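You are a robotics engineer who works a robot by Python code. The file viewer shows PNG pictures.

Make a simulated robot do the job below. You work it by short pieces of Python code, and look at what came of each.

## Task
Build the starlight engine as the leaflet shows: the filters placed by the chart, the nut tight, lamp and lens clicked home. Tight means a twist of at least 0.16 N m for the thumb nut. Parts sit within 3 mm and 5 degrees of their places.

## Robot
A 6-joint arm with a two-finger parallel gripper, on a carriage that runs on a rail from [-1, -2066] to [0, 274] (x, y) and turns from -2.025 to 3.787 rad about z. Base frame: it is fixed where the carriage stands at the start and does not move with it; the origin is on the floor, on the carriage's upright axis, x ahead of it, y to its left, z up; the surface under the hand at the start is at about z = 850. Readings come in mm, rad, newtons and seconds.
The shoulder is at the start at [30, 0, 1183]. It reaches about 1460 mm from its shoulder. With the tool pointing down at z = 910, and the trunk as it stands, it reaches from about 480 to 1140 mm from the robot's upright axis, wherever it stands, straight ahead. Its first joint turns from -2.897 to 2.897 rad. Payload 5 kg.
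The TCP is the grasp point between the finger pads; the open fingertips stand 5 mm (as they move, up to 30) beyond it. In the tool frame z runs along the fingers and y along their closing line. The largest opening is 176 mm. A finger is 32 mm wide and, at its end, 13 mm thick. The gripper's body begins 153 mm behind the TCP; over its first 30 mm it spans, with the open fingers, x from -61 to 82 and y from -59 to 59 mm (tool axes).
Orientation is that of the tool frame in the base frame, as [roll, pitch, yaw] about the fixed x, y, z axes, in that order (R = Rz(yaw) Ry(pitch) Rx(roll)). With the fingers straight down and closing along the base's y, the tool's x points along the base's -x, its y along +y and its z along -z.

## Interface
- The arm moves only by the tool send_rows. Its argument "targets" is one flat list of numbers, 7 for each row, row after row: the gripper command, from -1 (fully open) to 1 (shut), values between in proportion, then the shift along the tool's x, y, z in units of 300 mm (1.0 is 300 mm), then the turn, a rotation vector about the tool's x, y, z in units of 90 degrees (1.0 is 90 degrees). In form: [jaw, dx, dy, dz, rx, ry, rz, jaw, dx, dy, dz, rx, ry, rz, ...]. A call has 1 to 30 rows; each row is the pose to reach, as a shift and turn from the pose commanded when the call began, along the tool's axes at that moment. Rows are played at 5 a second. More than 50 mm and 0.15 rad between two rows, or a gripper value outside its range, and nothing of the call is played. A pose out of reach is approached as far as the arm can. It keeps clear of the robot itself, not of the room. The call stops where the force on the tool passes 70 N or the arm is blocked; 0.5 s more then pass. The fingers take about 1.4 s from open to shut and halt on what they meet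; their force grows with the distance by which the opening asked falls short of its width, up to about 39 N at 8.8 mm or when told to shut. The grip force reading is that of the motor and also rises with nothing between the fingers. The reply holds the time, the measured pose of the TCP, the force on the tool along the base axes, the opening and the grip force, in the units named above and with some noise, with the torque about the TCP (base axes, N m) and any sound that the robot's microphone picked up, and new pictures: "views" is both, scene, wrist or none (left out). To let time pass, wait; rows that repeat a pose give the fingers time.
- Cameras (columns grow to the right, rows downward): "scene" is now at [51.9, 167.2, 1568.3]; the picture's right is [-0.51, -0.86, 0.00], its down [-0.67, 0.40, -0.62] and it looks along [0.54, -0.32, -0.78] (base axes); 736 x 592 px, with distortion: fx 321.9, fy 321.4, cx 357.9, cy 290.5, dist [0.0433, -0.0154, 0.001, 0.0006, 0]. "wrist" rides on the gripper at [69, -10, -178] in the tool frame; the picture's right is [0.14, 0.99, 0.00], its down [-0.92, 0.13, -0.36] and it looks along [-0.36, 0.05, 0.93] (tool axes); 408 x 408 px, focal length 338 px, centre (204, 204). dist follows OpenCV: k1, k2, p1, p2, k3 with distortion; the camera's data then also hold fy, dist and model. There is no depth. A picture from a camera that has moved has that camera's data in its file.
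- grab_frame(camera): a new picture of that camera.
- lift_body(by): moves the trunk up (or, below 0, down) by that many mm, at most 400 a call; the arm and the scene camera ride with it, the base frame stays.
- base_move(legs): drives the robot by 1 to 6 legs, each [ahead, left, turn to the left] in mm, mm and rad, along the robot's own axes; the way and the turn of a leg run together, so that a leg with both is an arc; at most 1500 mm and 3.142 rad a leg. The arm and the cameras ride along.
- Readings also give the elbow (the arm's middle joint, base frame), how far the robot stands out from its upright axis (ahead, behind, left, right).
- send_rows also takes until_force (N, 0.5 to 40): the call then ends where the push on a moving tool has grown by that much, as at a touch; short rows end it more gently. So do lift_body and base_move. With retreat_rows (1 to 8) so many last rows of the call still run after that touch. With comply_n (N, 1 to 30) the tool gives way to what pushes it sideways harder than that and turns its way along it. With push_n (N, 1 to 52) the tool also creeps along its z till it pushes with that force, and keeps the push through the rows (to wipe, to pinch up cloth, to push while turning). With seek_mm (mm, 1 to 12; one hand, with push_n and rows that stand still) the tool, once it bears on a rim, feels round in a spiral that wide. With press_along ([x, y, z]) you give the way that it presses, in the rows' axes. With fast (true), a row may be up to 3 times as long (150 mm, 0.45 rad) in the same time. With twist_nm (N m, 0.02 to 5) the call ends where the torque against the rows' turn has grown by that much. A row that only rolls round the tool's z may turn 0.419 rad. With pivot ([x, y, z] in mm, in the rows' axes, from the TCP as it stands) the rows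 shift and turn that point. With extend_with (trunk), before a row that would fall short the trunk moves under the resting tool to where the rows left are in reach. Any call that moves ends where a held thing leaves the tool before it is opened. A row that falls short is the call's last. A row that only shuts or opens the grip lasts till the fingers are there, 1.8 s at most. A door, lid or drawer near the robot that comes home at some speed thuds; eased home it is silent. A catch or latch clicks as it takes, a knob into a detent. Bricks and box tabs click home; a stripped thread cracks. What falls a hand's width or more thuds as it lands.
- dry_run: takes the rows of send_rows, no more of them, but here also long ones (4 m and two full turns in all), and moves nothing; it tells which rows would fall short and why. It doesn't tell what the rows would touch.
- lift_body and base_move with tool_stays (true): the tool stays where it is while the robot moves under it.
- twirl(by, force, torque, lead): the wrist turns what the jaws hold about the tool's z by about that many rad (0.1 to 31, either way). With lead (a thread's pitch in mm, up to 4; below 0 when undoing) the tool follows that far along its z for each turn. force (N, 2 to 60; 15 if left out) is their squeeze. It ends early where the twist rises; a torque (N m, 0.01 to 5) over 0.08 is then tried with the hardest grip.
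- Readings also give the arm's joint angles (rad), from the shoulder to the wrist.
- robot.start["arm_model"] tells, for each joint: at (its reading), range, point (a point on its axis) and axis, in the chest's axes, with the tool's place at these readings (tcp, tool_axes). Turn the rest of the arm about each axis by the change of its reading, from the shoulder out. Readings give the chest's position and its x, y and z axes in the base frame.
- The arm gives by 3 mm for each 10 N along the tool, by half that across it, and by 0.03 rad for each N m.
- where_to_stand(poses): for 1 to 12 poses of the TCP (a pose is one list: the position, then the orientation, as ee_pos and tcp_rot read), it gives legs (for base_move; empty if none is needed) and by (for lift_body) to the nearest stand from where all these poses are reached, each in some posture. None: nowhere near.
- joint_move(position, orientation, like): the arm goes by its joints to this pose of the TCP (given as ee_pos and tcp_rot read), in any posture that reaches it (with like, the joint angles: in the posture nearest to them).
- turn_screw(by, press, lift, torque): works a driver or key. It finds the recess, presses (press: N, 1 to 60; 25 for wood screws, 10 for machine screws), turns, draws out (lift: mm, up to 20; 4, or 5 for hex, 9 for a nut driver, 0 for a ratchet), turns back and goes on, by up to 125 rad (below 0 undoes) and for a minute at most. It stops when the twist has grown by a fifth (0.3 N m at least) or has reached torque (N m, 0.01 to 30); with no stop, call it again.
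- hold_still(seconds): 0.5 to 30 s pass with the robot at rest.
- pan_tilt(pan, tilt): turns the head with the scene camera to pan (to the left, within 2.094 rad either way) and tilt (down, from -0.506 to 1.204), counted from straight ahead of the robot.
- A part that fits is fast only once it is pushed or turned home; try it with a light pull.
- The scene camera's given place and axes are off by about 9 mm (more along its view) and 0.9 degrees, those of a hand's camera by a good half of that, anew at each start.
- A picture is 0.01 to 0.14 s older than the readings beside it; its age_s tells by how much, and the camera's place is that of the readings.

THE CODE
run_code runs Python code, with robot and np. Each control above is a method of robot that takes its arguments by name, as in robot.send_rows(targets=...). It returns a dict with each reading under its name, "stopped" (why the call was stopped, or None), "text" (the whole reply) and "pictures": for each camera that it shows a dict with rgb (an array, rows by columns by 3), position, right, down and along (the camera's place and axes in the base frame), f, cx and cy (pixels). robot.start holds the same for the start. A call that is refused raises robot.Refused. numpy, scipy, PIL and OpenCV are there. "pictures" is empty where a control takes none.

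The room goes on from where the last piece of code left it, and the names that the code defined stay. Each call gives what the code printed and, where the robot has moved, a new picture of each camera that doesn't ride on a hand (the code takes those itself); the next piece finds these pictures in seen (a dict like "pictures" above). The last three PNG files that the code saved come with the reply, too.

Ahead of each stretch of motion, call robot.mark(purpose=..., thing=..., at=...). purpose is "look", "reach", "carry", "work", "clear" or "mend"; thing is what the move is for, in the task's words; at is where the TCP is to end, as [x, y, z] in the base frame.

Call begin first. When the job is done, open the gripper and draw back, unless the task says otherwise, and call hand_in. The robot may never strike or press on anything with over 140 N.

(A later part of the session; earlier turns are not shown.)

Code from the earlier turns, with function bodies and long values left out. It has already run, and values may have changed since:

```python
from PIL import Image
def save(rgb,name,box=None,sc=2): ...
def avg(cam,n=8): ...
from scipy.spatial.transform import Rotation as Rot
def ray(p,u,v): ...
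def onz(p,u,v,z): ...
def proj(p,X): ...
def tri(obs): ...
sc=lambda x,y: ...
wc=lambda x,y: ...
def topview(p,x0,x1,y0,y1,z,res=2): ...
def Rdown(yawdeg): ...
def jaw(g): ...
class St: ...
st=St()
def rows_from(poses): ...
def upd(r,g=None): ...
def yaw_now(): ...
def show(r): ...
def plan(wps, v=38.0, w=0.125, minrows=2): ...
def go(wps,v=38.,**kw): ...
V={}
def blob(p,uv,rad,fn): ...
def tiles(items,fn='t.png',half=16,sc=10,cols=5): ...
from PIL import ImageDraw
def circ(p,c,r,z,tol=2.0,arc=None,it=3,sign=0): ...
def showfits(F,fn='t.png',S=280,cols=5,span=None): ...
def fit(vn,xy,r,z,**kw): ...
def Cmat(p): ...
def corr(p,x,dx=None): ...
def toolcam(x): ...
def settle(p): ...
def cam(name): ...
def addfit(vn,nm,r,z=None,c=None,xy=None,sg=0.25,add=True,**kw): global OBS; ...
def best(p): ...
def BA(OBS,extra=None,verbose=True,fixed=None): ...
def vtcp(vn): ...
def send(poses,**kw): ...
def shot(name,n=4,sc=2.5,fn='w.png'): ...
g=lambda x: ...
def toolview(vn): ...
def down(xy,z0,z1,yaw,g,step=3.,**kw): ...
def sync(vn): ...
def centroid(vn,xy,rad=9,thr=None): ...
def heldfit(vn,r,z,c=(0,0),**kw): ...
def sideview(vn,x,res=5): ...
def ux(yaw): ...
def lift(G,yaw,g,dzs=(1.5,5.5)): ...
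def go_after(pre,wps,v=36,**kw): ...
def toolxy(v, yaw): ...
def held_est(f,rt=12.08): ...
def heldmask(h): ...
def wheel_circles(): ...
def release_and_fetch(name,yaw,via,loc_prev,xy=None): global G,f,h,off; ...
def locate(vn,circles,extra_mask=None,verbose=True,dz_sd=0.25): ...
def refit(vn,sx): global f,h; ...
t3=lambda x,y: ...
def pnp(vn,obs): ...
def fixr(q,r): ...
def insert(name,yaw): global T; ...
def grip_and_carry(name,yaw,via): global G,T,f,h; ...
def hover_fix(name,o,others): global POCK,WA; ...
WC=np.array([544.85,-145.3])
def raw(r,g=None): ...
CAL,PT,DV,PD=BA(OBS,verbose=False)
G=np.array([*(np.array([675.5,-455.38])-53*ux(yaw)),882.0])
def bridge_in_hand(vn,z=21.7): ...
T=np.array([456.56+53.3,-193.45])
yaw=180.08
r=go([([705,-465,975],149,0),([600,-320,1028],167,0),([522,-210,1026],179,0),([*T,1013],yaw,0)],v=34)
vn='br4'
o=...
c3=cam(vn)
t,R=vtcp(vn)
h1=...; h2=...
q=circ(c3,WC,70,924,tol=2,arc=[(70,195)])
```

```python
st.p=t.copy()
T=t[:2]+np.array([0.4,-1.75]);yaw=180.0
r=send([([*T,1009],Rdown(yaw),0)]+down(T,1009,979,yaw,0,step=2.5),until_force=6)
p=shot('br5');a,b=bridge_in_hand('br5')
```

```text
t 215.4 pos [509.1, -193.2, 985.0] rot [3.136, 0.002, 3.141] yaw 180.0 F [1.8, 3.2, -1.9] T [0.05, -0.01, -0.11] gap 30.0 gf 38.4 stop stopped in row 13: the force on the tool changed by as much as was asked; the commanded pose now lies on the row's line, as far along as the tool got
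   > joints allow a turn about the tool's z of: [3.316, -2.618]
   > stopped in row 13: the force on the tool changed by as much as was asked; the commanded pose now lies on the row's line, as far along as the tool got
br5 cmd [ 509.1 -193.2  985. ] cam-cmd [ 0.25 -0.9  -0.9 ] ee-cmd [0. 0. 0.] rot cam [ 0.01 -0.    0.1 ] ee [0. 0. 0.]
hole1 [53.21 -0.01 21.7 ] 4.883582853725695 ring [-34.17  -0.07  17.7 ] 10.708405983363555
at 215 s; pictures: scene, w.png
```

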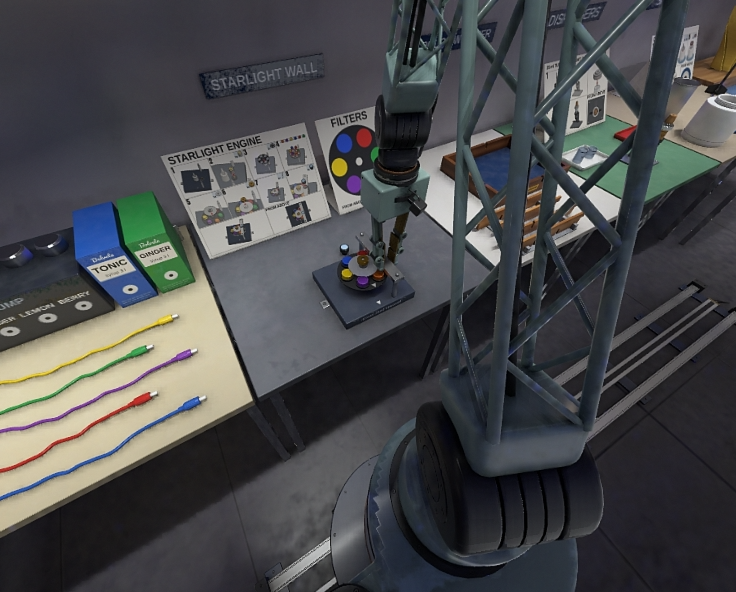

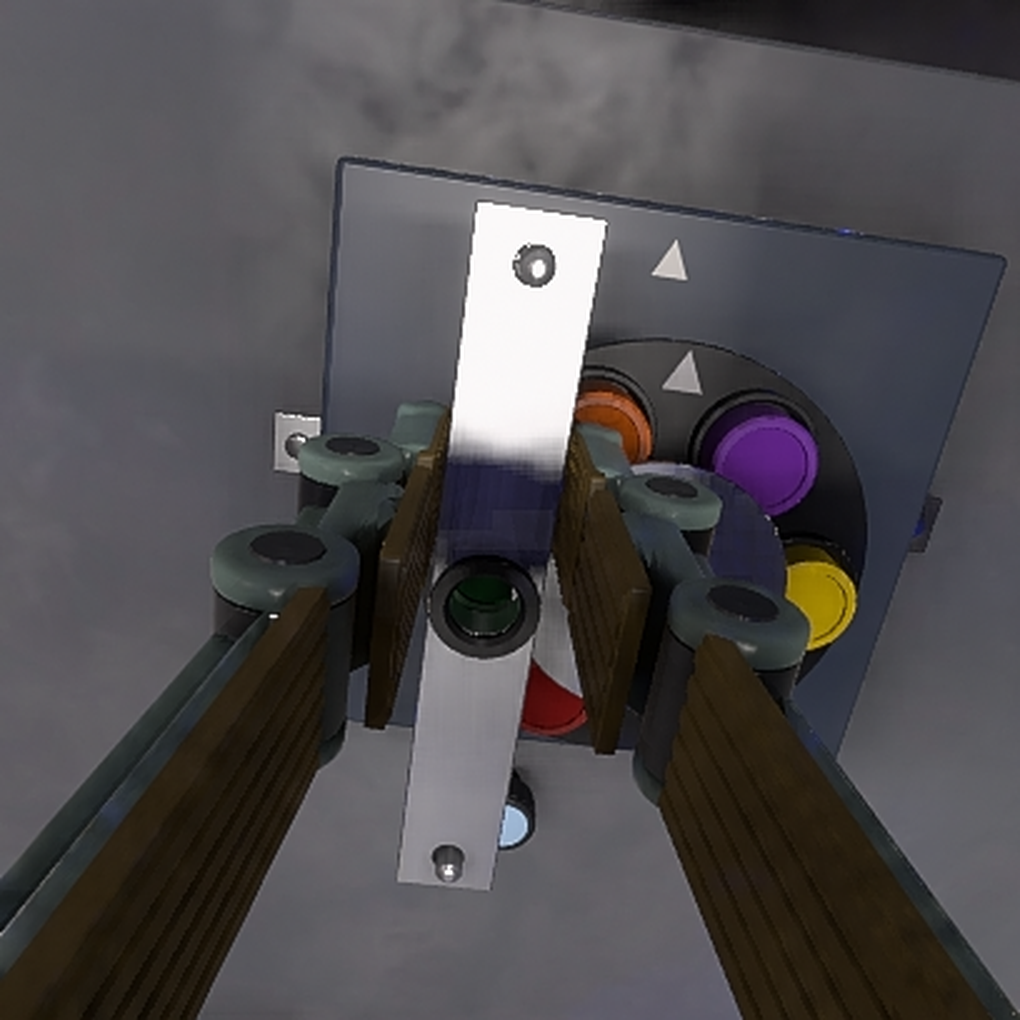

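```python
L=PT['lens']
def overlay(vn,circles,box,sc):
    t=Image.fromarray(g(g(V[vn]['rgb']))).crop(box);t=t.resize((t.width*sc,t.height*sc),Image.BICUBIC);d=ImageDraw.Draw(t)
    for c,r,col in circles:
        th=np.radians(np.arange(0,360,8.));uv=proj(cam(vn),np.stack([c[0]+r*np.cos(th),c[1]+r*np.sin(th),np.full(len(th),c[2])],1))
        for u,v in (uv+.5-box[:2])*sc: d.ellipse([u-1,v-1,u+1,v+1],fill=col)
    return np.array(t)
C=[([*L[:2],877],14,(0,255,255)),([*L[:2],862],14,(255,255,0)),([*L[:2],848],10,(255,0,0))]
a=overlay('w15',C,(230,348,290,408),11);b=overlay('w14',C,(127,275,187,335),11)
Image.fromarray(np.hstack([a,b])).save('a.png')
```

```text
at 215 s; pictures: a.png
```

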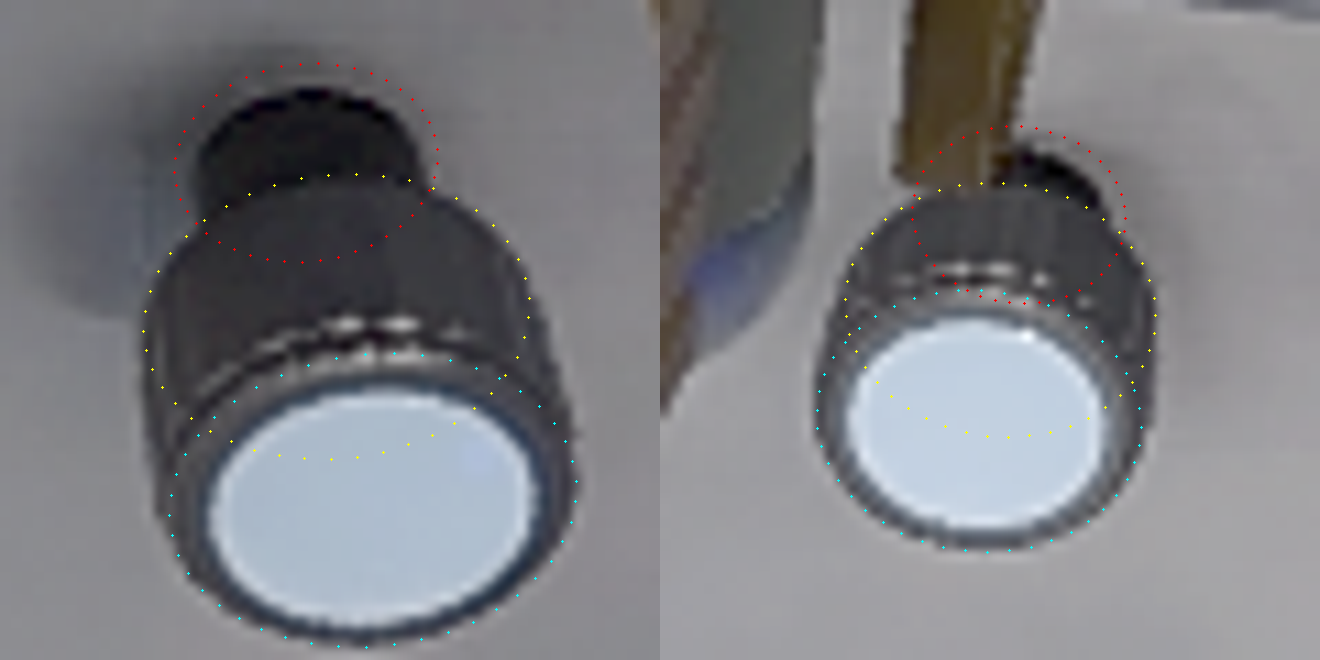

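```python
t,R=settle(V['br5']);st.p=np.array([509.5,-194.0,984.8]);st.R=Rot.from_rotvec(np.radians([0.15,-0.05,0.02]))*Rdown(180)
p0=st.p.copy();yaw=180
robot.mark(purpose="clear",thing="bridge",at=[*p0[:2],1015.])
send([(p0,st.R,40)])
G=np.array([*PT['lens'][:2],895.5])
robot.mark(purpose="reach",thing="lens",at=G.tolist())
r=go([([*p0[:2],1008],yaw,42),([545,-189,1024],yaw,44),([668,-172,1020],yaw,44),([*G[:2],965],yaw,44),(G,yaw,44)],v=36)
p=shot('len1')
q=heldfit('len1',11.05,18.0,sign=-1,tol=2.5);print(q['c'],q['r'],q['med']);showfits([('lens',q)])
```

```text
t 216.2 pos [509.8, -195.5, 985.8] rot [3.136, 0.002, 3.141] yaw 180.0 F [0.0, -0.2, 0.7] T [-0.03, -0.04, 0.0] gap 40.2 gf 0.0 stop None
   > mean force: [0.28, 1.24, -0.11]
   > joints allow a turn about the tool's z of: [3.316, -2.618]
t 218.7 pos [694.9, -169.4, 894.6] rot [-3.139, -0.003, 3.14] yaw 180.0 F [0.7, 0.5, 0.0] T [0.0, 0.0, -0.01] gap 43.4 gf 0.1 stop None
   > joints allow a turn about the tool's z of: [3.142, -2.793]
len1 cmd [ 693.84 -168.3   895.5 ] cam-cmd [-0.11 -0.62 -0.61] ee-cmd [ 1.06 -1.1  -0.9 ] rot cam [-0.18  0.15 -0.05] ee [-0.15  0.17 -0.09]
[ 0.07  0.6  18.  ] 11.024525519471382 0.04997825662531419
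at 219 s; pictures: scene, w.png, t.png
```

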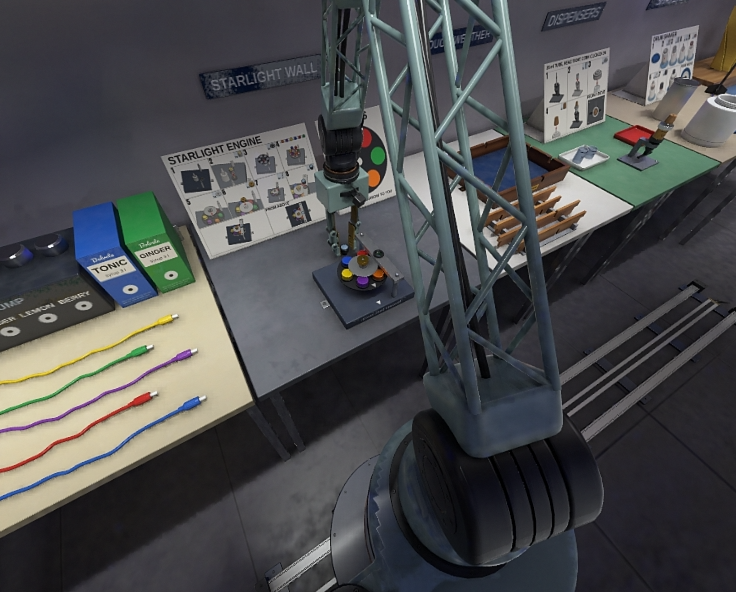

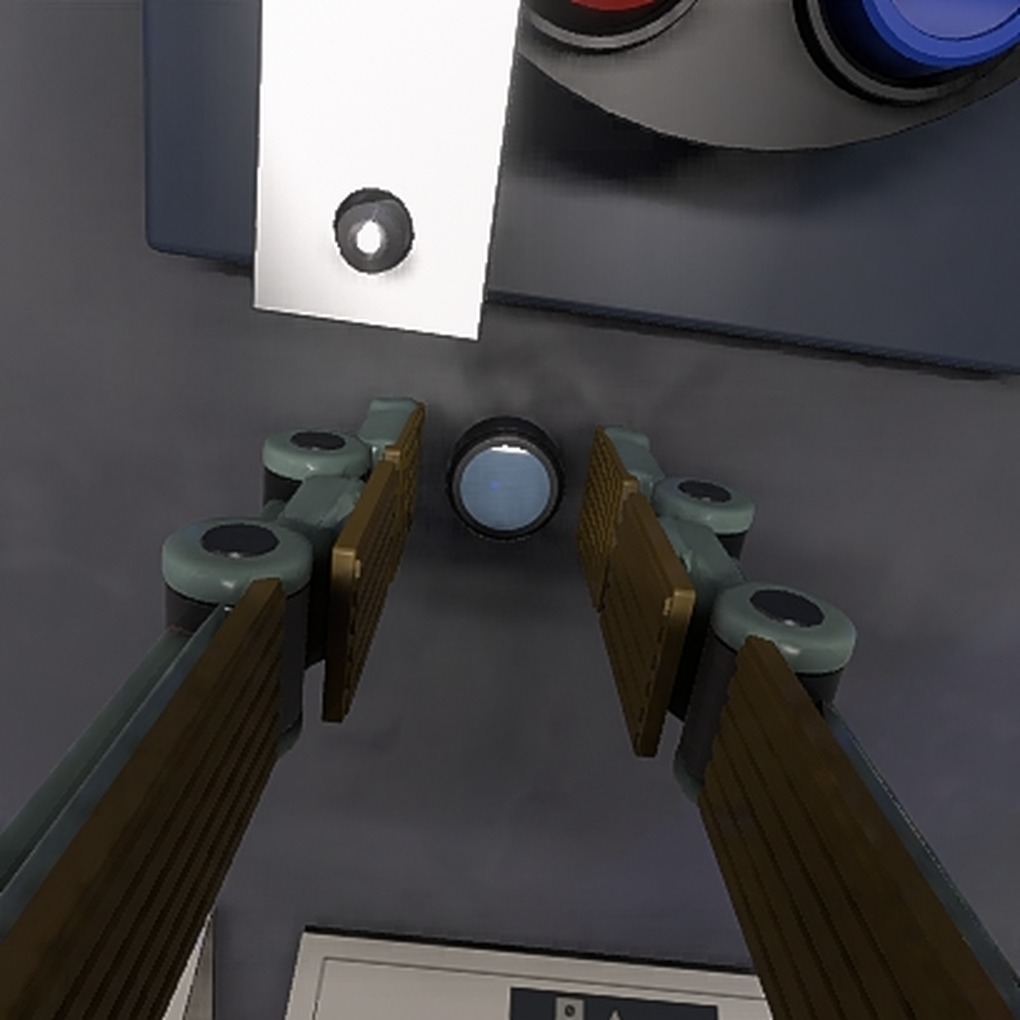

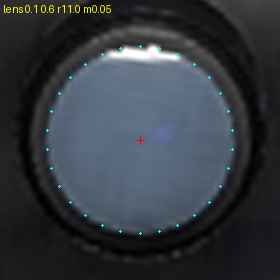

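```python
G=st.p+np.array([0,0.6,0.3])
r=send([(G,Rdown(yaw),36),(G,Rdown(yaw),0),(G,Rdown(yaw),0),(G,Rdown(yaw),0)])
assert 25<r['finger_gap']<32
p=shot('len2',fn=None);q=heldfit('len2',11.05,18.0,sign=-1,tol=1.5);print(q['c'],q['r'],q['med'])
st.p=np.array([*PT['lens'][:2],895.3]);st.R=Rot.from_rotvec(np.radians([-0.1,0.1,-0.05]))*st.R
G=st.p.copy();RG=np.array([544.56,-193.36])
robot.mark(purpose="carry",thing="lens",at=[*RG,999.])
r=go_after(lift(G,yaw,0),[([692,-168.5,985],yaw,0),([655,-175,1040],yaw,0),([570,-189,1042],yaw,0),([*RG,1032],yaw,0)],v=34)
p=shot('len3');q=heldfit('len3',11.05,18.0,sign=-1,tol=1.5);print(q['c'],q['r'],q['med'])
```

```text
t 220.1 pos [694.6, -168.4, 895.5] rot [-3.139, -0.002, 3.14] yaw 180.0 F [0.5, -0.1, 0.4] T [0.0, -0.01, -0.01] gap 28.9 gf 38.5 stop None
   > mean force: [0.33, -0.24, 0.13]
   > joints allow a turn about the tool's z of: [3.142, -2.793]
len2 cmd [ 693.84 -167.7   895.8 ] cam-cmd [-0.15 -0.51  0.19] ee-cmd [ 0.76 -0.7  -0.3 ] rot cam [-0.2   0.23  0.02] ee [-0.15  0.11 -0.09]
[-0.48  0.01 18.  ] 10.9866343507559 0.007074897800246838
t 222.8 pos [544.7, -193.9, 1031.6] rot [3.142, 0.003, -3.141] yaw 180.0 F [0.5, 0.1, 0.2] T [-0.01, 0.02, 0.03] gap 28.9 gf 38.6 stop None
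   > joints allow a turn about the tool's z of: [3.316, -2.618]
len3 cmd [ 544.56 -193.36 1032.  ] cam-cmd [ 0.72  0.09 -0.34] ee-cmd [ 0.14 -0.54 -0.4 ] rot cam [-0.05 -0.06  0.08] ee [-0.02 -0.17  0.03]
[-0.58  0.01 18.  ] 10.968668500212445 0.09792794219455914
at 223 s; pictures: scene, w.png
```

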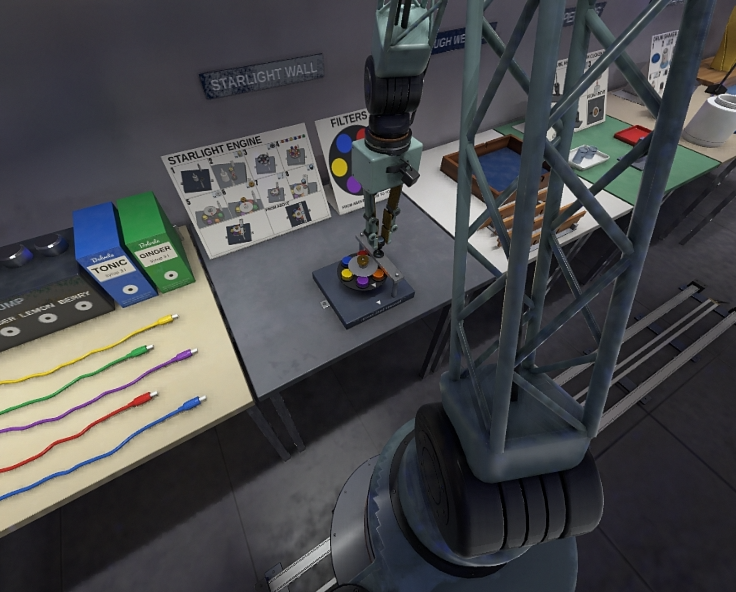

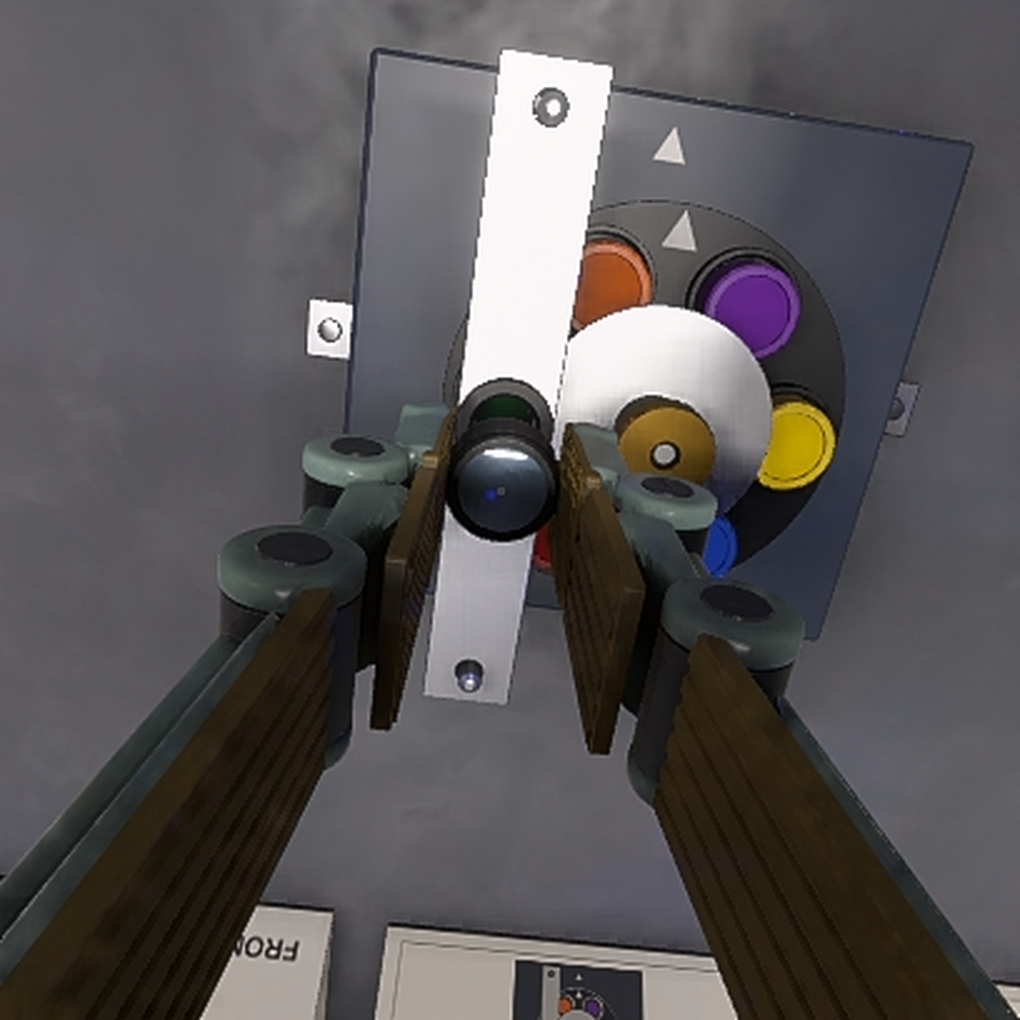

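```python
vn='len3'
o=[('arrow',*centroid(vn,(671,152),11),.4),('NR',*wc(372,47),.8),('NL',*wc(974,145),.8),('FL',*wc(819,639),.8),('postnear',*wc(553,106.5),.5),('postfar',*wc(469.5,681.5),.6),('tabR',*wc(330,329),.6),('stud',*wc(664.5,454),.5)]
DV[vn]=pnp(vn,o)
c3=cam(vn);t,R=vtcp(vn);print(np.degrees(R.as_euler('xyz')))
h1=circ(c3,PT['postnear'],4.85,962,sign=1,tol=1.2);print('h1',h1['c'],h1['r'])
cs=[onz(c3,*wc(*xy),962) for xy in [(501,48),(613,66),(423,695),(507,704)]];print('bridge centre',np.mean(cs,0),np.linalg.norm(cs[0]-cs[2]))
ro=circ(c3,RG,14.6,965,sign=1,tol=1.5,arc=[(115,245)]);print('ring',ro['c'],ro['r'],fixr(ro,14.7))
le=circ(c3,RG,11,t[2]-18.3,sign=-1,tol=1.5);print('lens',le['c'],le['r'])
showfits([('h1',h1),('ring',ro),('lens',le)],S=380)
```

```text
pnp [ 0.44 -0.74 -0.22] [-0.   -0.04  0.  ] res 1.8 tcp [ 545.84 -194.02 1031.49]
[-179.94    0.1  -179.92]
h1 [ 456.48 -193.74  962.  ] 4.8498937336004415
bridge centre [ 543.8  -193.83  962.  ] 198.6160521086411
ring [ 543.28 -193.78  965.  ] 14.266552298192956 [ 543.82 -193.77]
lens [ 545.1  -194.08 1013.19] 12.146194920343337
at 223 s; pictures: t.png
```

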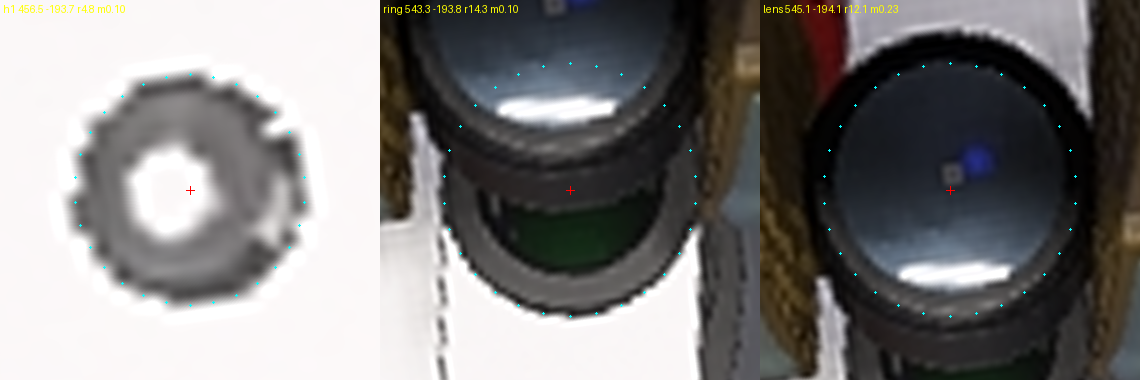

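```python
st.p=t.copy()
T=t[:2]+np.array([-1.85,0.25])
robot.mark(purpose="work",thing="lens",at=[*T,998.])
r=send([([*T,z],Rdown(yaw),0) for z in (1027,1022,1018)]+down(T,1018,1004,yaw,0,step=3)+down(T,1004,984,yaw,0,step=2),until_force=30)
p=shot('len4');q=heldfit('len4',11.05,18.0,c=(-0.5,0),sign=-1,tol=1.0);print(q['c'],q['r'],q['med'])
```

```text
t 227.0 pos [544.6, -193.6, 998.6] rot [-3.14, 0.001, 3.141] yaw 180.0 F [0.6, 0.1, 1.7] T [0.0, -0.09, 0.05] gap 28.9 gf 38.9 stop stopped in row 18: the force on the tool changed by as much as was asked; the commanded pose now lies on the row's line, as far along as the tool got
   > joints allow a turn about the tool's z of: [3.316, -2.618]
   > heard: snap
   > stopped in row 18: the force on the tool changed by as much as was asked; the commanded pose now lies on the row's line, as far along as the tool got
len4 cmd [ 544.6 -193.6  998.6] cam-cmd [-1.52  0.61 -1.77] ee-cmd [0. 0. 0.] rot cam [0.03 0.03 0.11] ee [0. 0. 0.]
[-0.63  0.02 18.  ] 10.983836863402304 0.09908066060591825
at 227 s; pictures: scene, w.png
```

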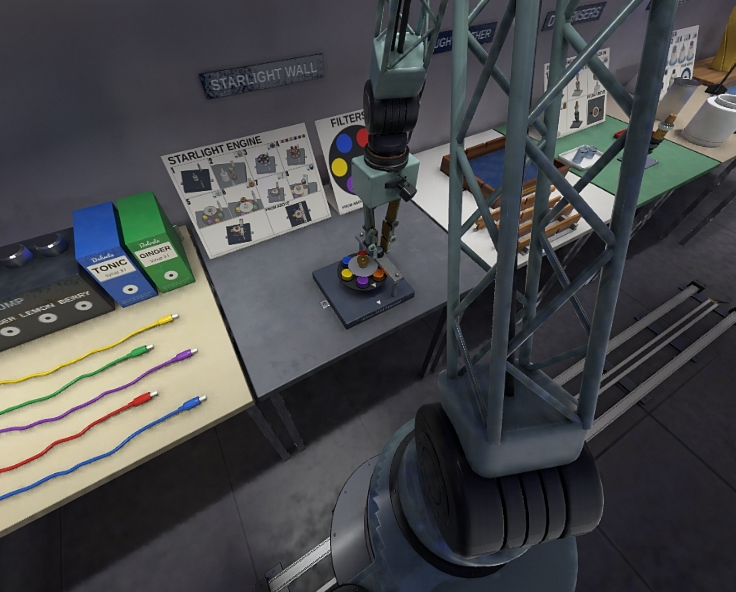

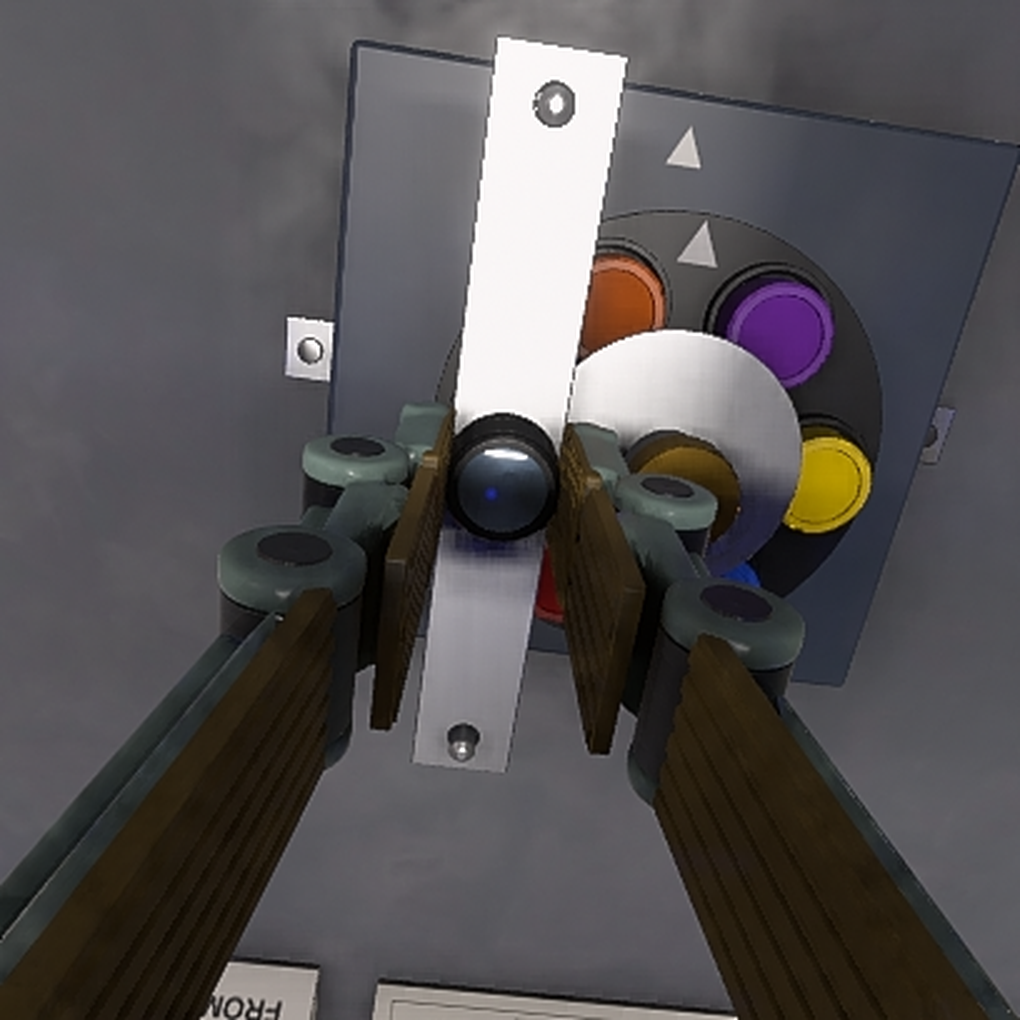

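```python
st.p=np.array([*T,997.8]);st.R=Rdown(180)
r=send([([*T,z],st.R,0) for z in (998.8,999.8,1000.8,1000.8,1000.8)],until_force=5)
p=shot('len5',fn=None)
for vn in ['len4','len5']:
    q=toolview(vn);a=circ(q,(87.5,0),4.85,36,sign=1,tol=1.5)
    cs=[centroid(vn,(685,152),12)]
    e=circ(q,(-88,0),4.85,36,sign=1,tol=1.5,arc=[(-90,90)])
    print(vn,'near hole',a['c'],a['r'],'far',e['c'],'base arrow px',cs)
a=V['len4']['rgb'][:330,140:300];b=V['len5']['rgb'][:330,140:300]
save(np.hstack([a,b]),'a.png',sc=4)
```

```text
t 228.3 pos [542.3, -192.8, 998.7] rot [-3.138, 0.007, 3.14] yaw 179.9 F [0.0, -0.8, -2.6] T [0.02, 0.0, -0.02] gap 28.9 gf 38.4 stop stopped in row 4: the force on the tool changed by as much as was asked; the commanded pose now lies on the row's line, as far along as the tool got
   > joints allow a turn about the tool's z of: [3.316, -2.618]
   > stopped in row 4: the force on the tool changed by as much as was asked; the commanded pose now lies on the row's line, as far along as the tool got
len5 cmd [ 542.3 -192.8  998.7] cam-cmd [0.95 0.99 0.41] ee-cmd [0. 0. 0.] rot cam [ 0.05 -0.04  0.15] ee [0. 0. 0.]
len4 near hole [87.65 -0.08 36.  ] 4.852800047866818 far [-87.84   0.01  36.  ] base arrow px [(np.float64(273.82459182997405), np.float64(60.51358772115665))]
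len5 near hole [87.67  0.05 36.  ] 4.8500396853875944 far [-87.41  -0.12  36.  ] base arrow px [(np.float64(273.74151828363046), np.float64(59.793231136551434))]
at 228 s; pictures: scene, a.png
```

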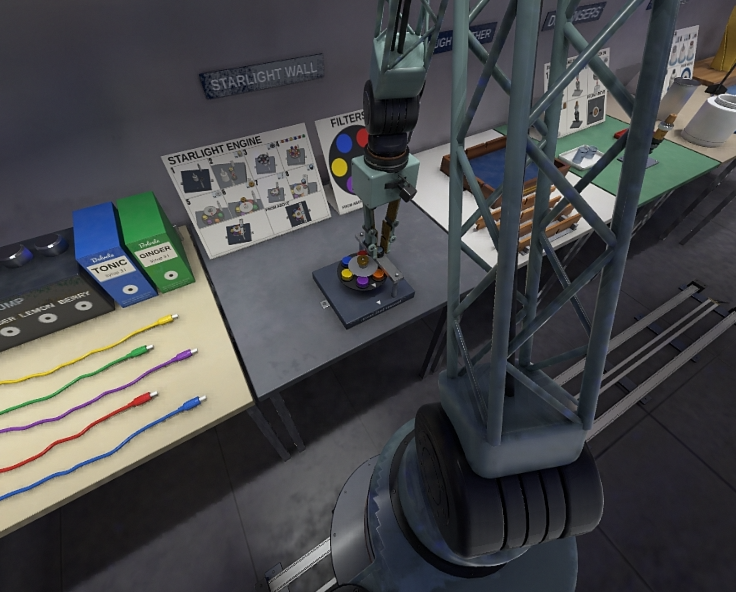

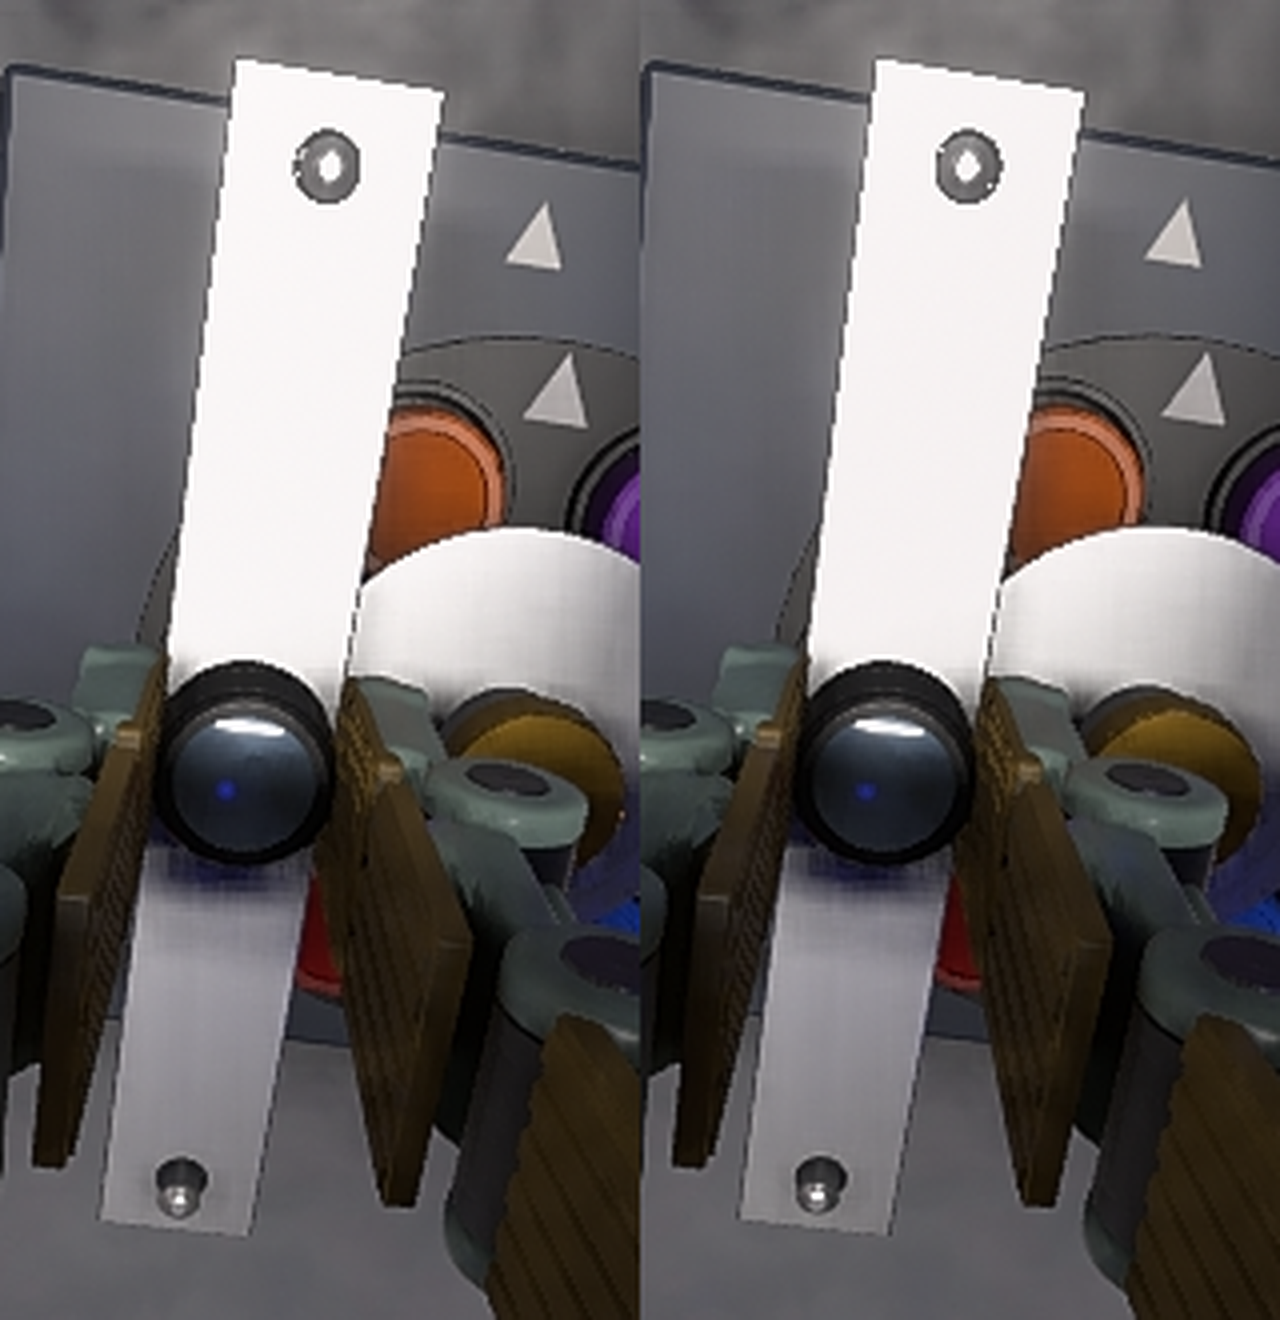

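```python
st.p=np.array([*T,999.]);st.R=Rdown(180)
r=send(down(T,999,990,180,0,step=1.5),until_force=15)
p=shot('len6',fn=None)
print('base arrow px',centroid('len6',(685,152),12))
st.p=np.array([*T,998.]);st.R=Rot.from_rotvec((st.mR*Rdown(180).inv()).as_rotvec()*0.5)*Rdown(180)
p0=st.p.copy()
robot.mark(purpose="clear",thing="lens",at=[560,-175,1120])
send([(p0,st.R,36)])
r=go([([*p0[:2],1025],180,38),([550,-186,1075],180,90),([560,-175,1120],180,150)],v=30)
p=shot('end',sc=3)
S=avg('scene',6);save(g(S['rgb']),'a.png',(300,225,430,335),9)
```

```text
t 230.0 pos [544.0, -193.2, 998.2] rot [-3.14, 0.005, -3.141] yaw 180.0 F [-0.1, -0.3, 0.0] T [0.02, -0.03, -0.02] gap 28.9 gf 38.4 stop stopped in row 6: the force on the tool changed by as much as was asked; the commanded pose now lies on the row's line, as far along as the tool got
   > joints allow a turn about the tool's z of: [3.316, -2.618]
   > stopped in row 6: the force on the tool changed by as much as was asked; the commanded pose now lies on the row's line, as far along as the tool got
len6 cmd [ 544.  -193.2  998.2] cam-cmd [ 0.18  1.98 -0.71] ee-cmd [0. 0. 0.] rot cam [-0.02  0.03  0.  ] ee [0. 0. 0.]
base arrow px (np.float64(273.5035737665308), np.float64(59.841260988910655))
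t 230.6 pos [543.6, -193.0, 998.1] rot [-3.14, 0.005, -3.141] yaw 180.0 F [0.2, -0.1, -1.0] T [0.01, 0.06, -0.02] gap 36.4 gf 0.0 stop None
   > mean force: [-0.32, -0.02, 0.17]
   > joints allow a turn about the tool's z of: [3.316, -2.618]
t 232.6 pos [558.5, -174.3, 1119.5] rot [-3.136, 0.005, 3.14] yaw 180.0 F [-0.1, 0.0, -0.8] T [-0.01, -0.01, 0.02] gap 149.8 gf 0.1 stop None
   > joints allow a turn about the tool's z of: [3.316, -2.618]
end cmd [ 560. -175. 1120.] cam-cmd [-1.54  1.92 -1.28] ee-cmd [-1.5  0.7 -0.5] rot cam [-0.29 -0.3  -0.14] ee [-0.32 -0.29 -0.09]
at 233 s; pictures: scene, w.png, a.png
```

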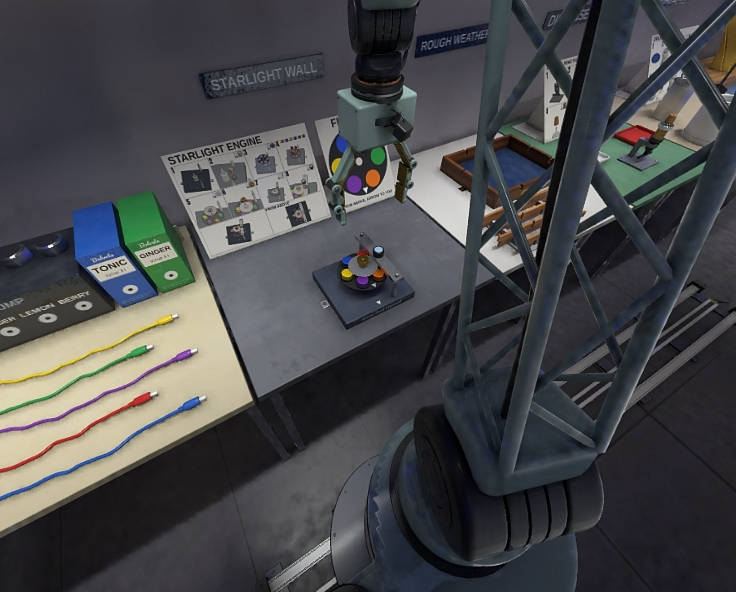

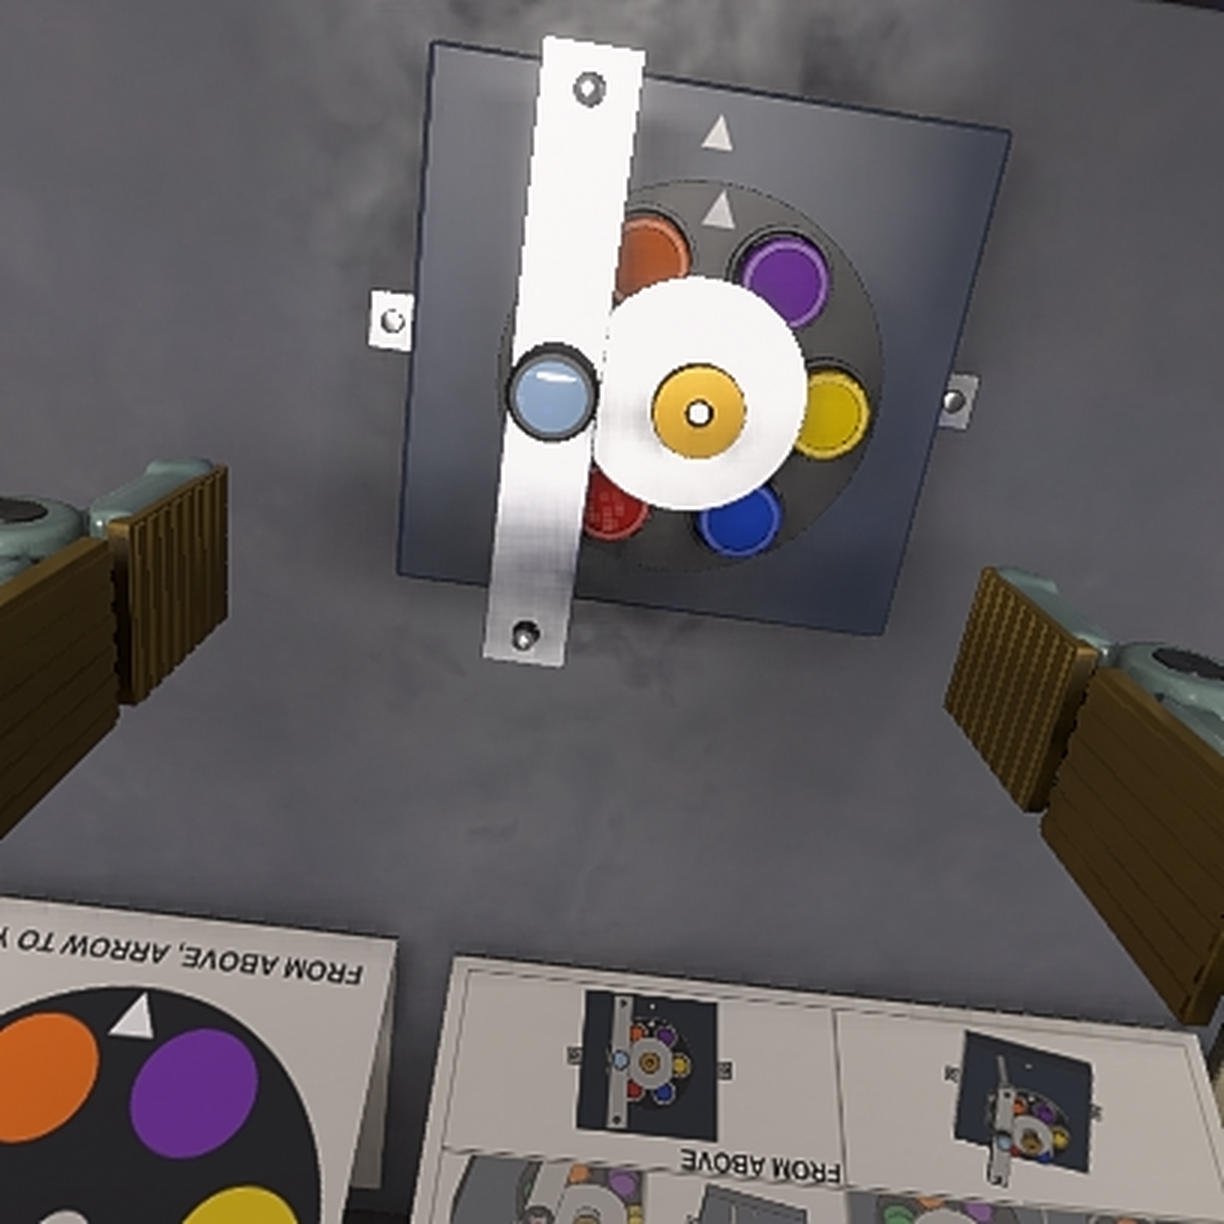

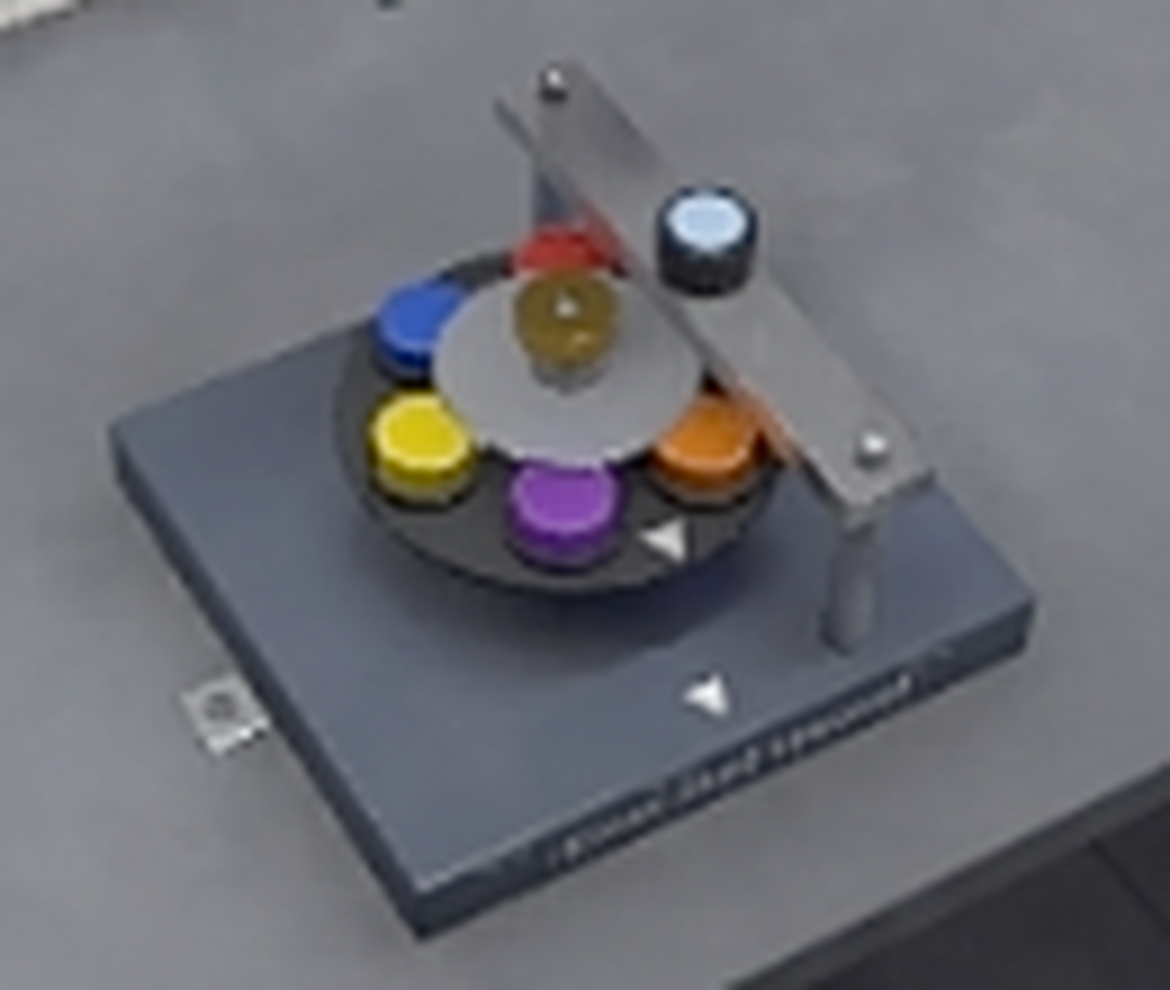

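Request:
hand_in()

```text
Handed in.
```

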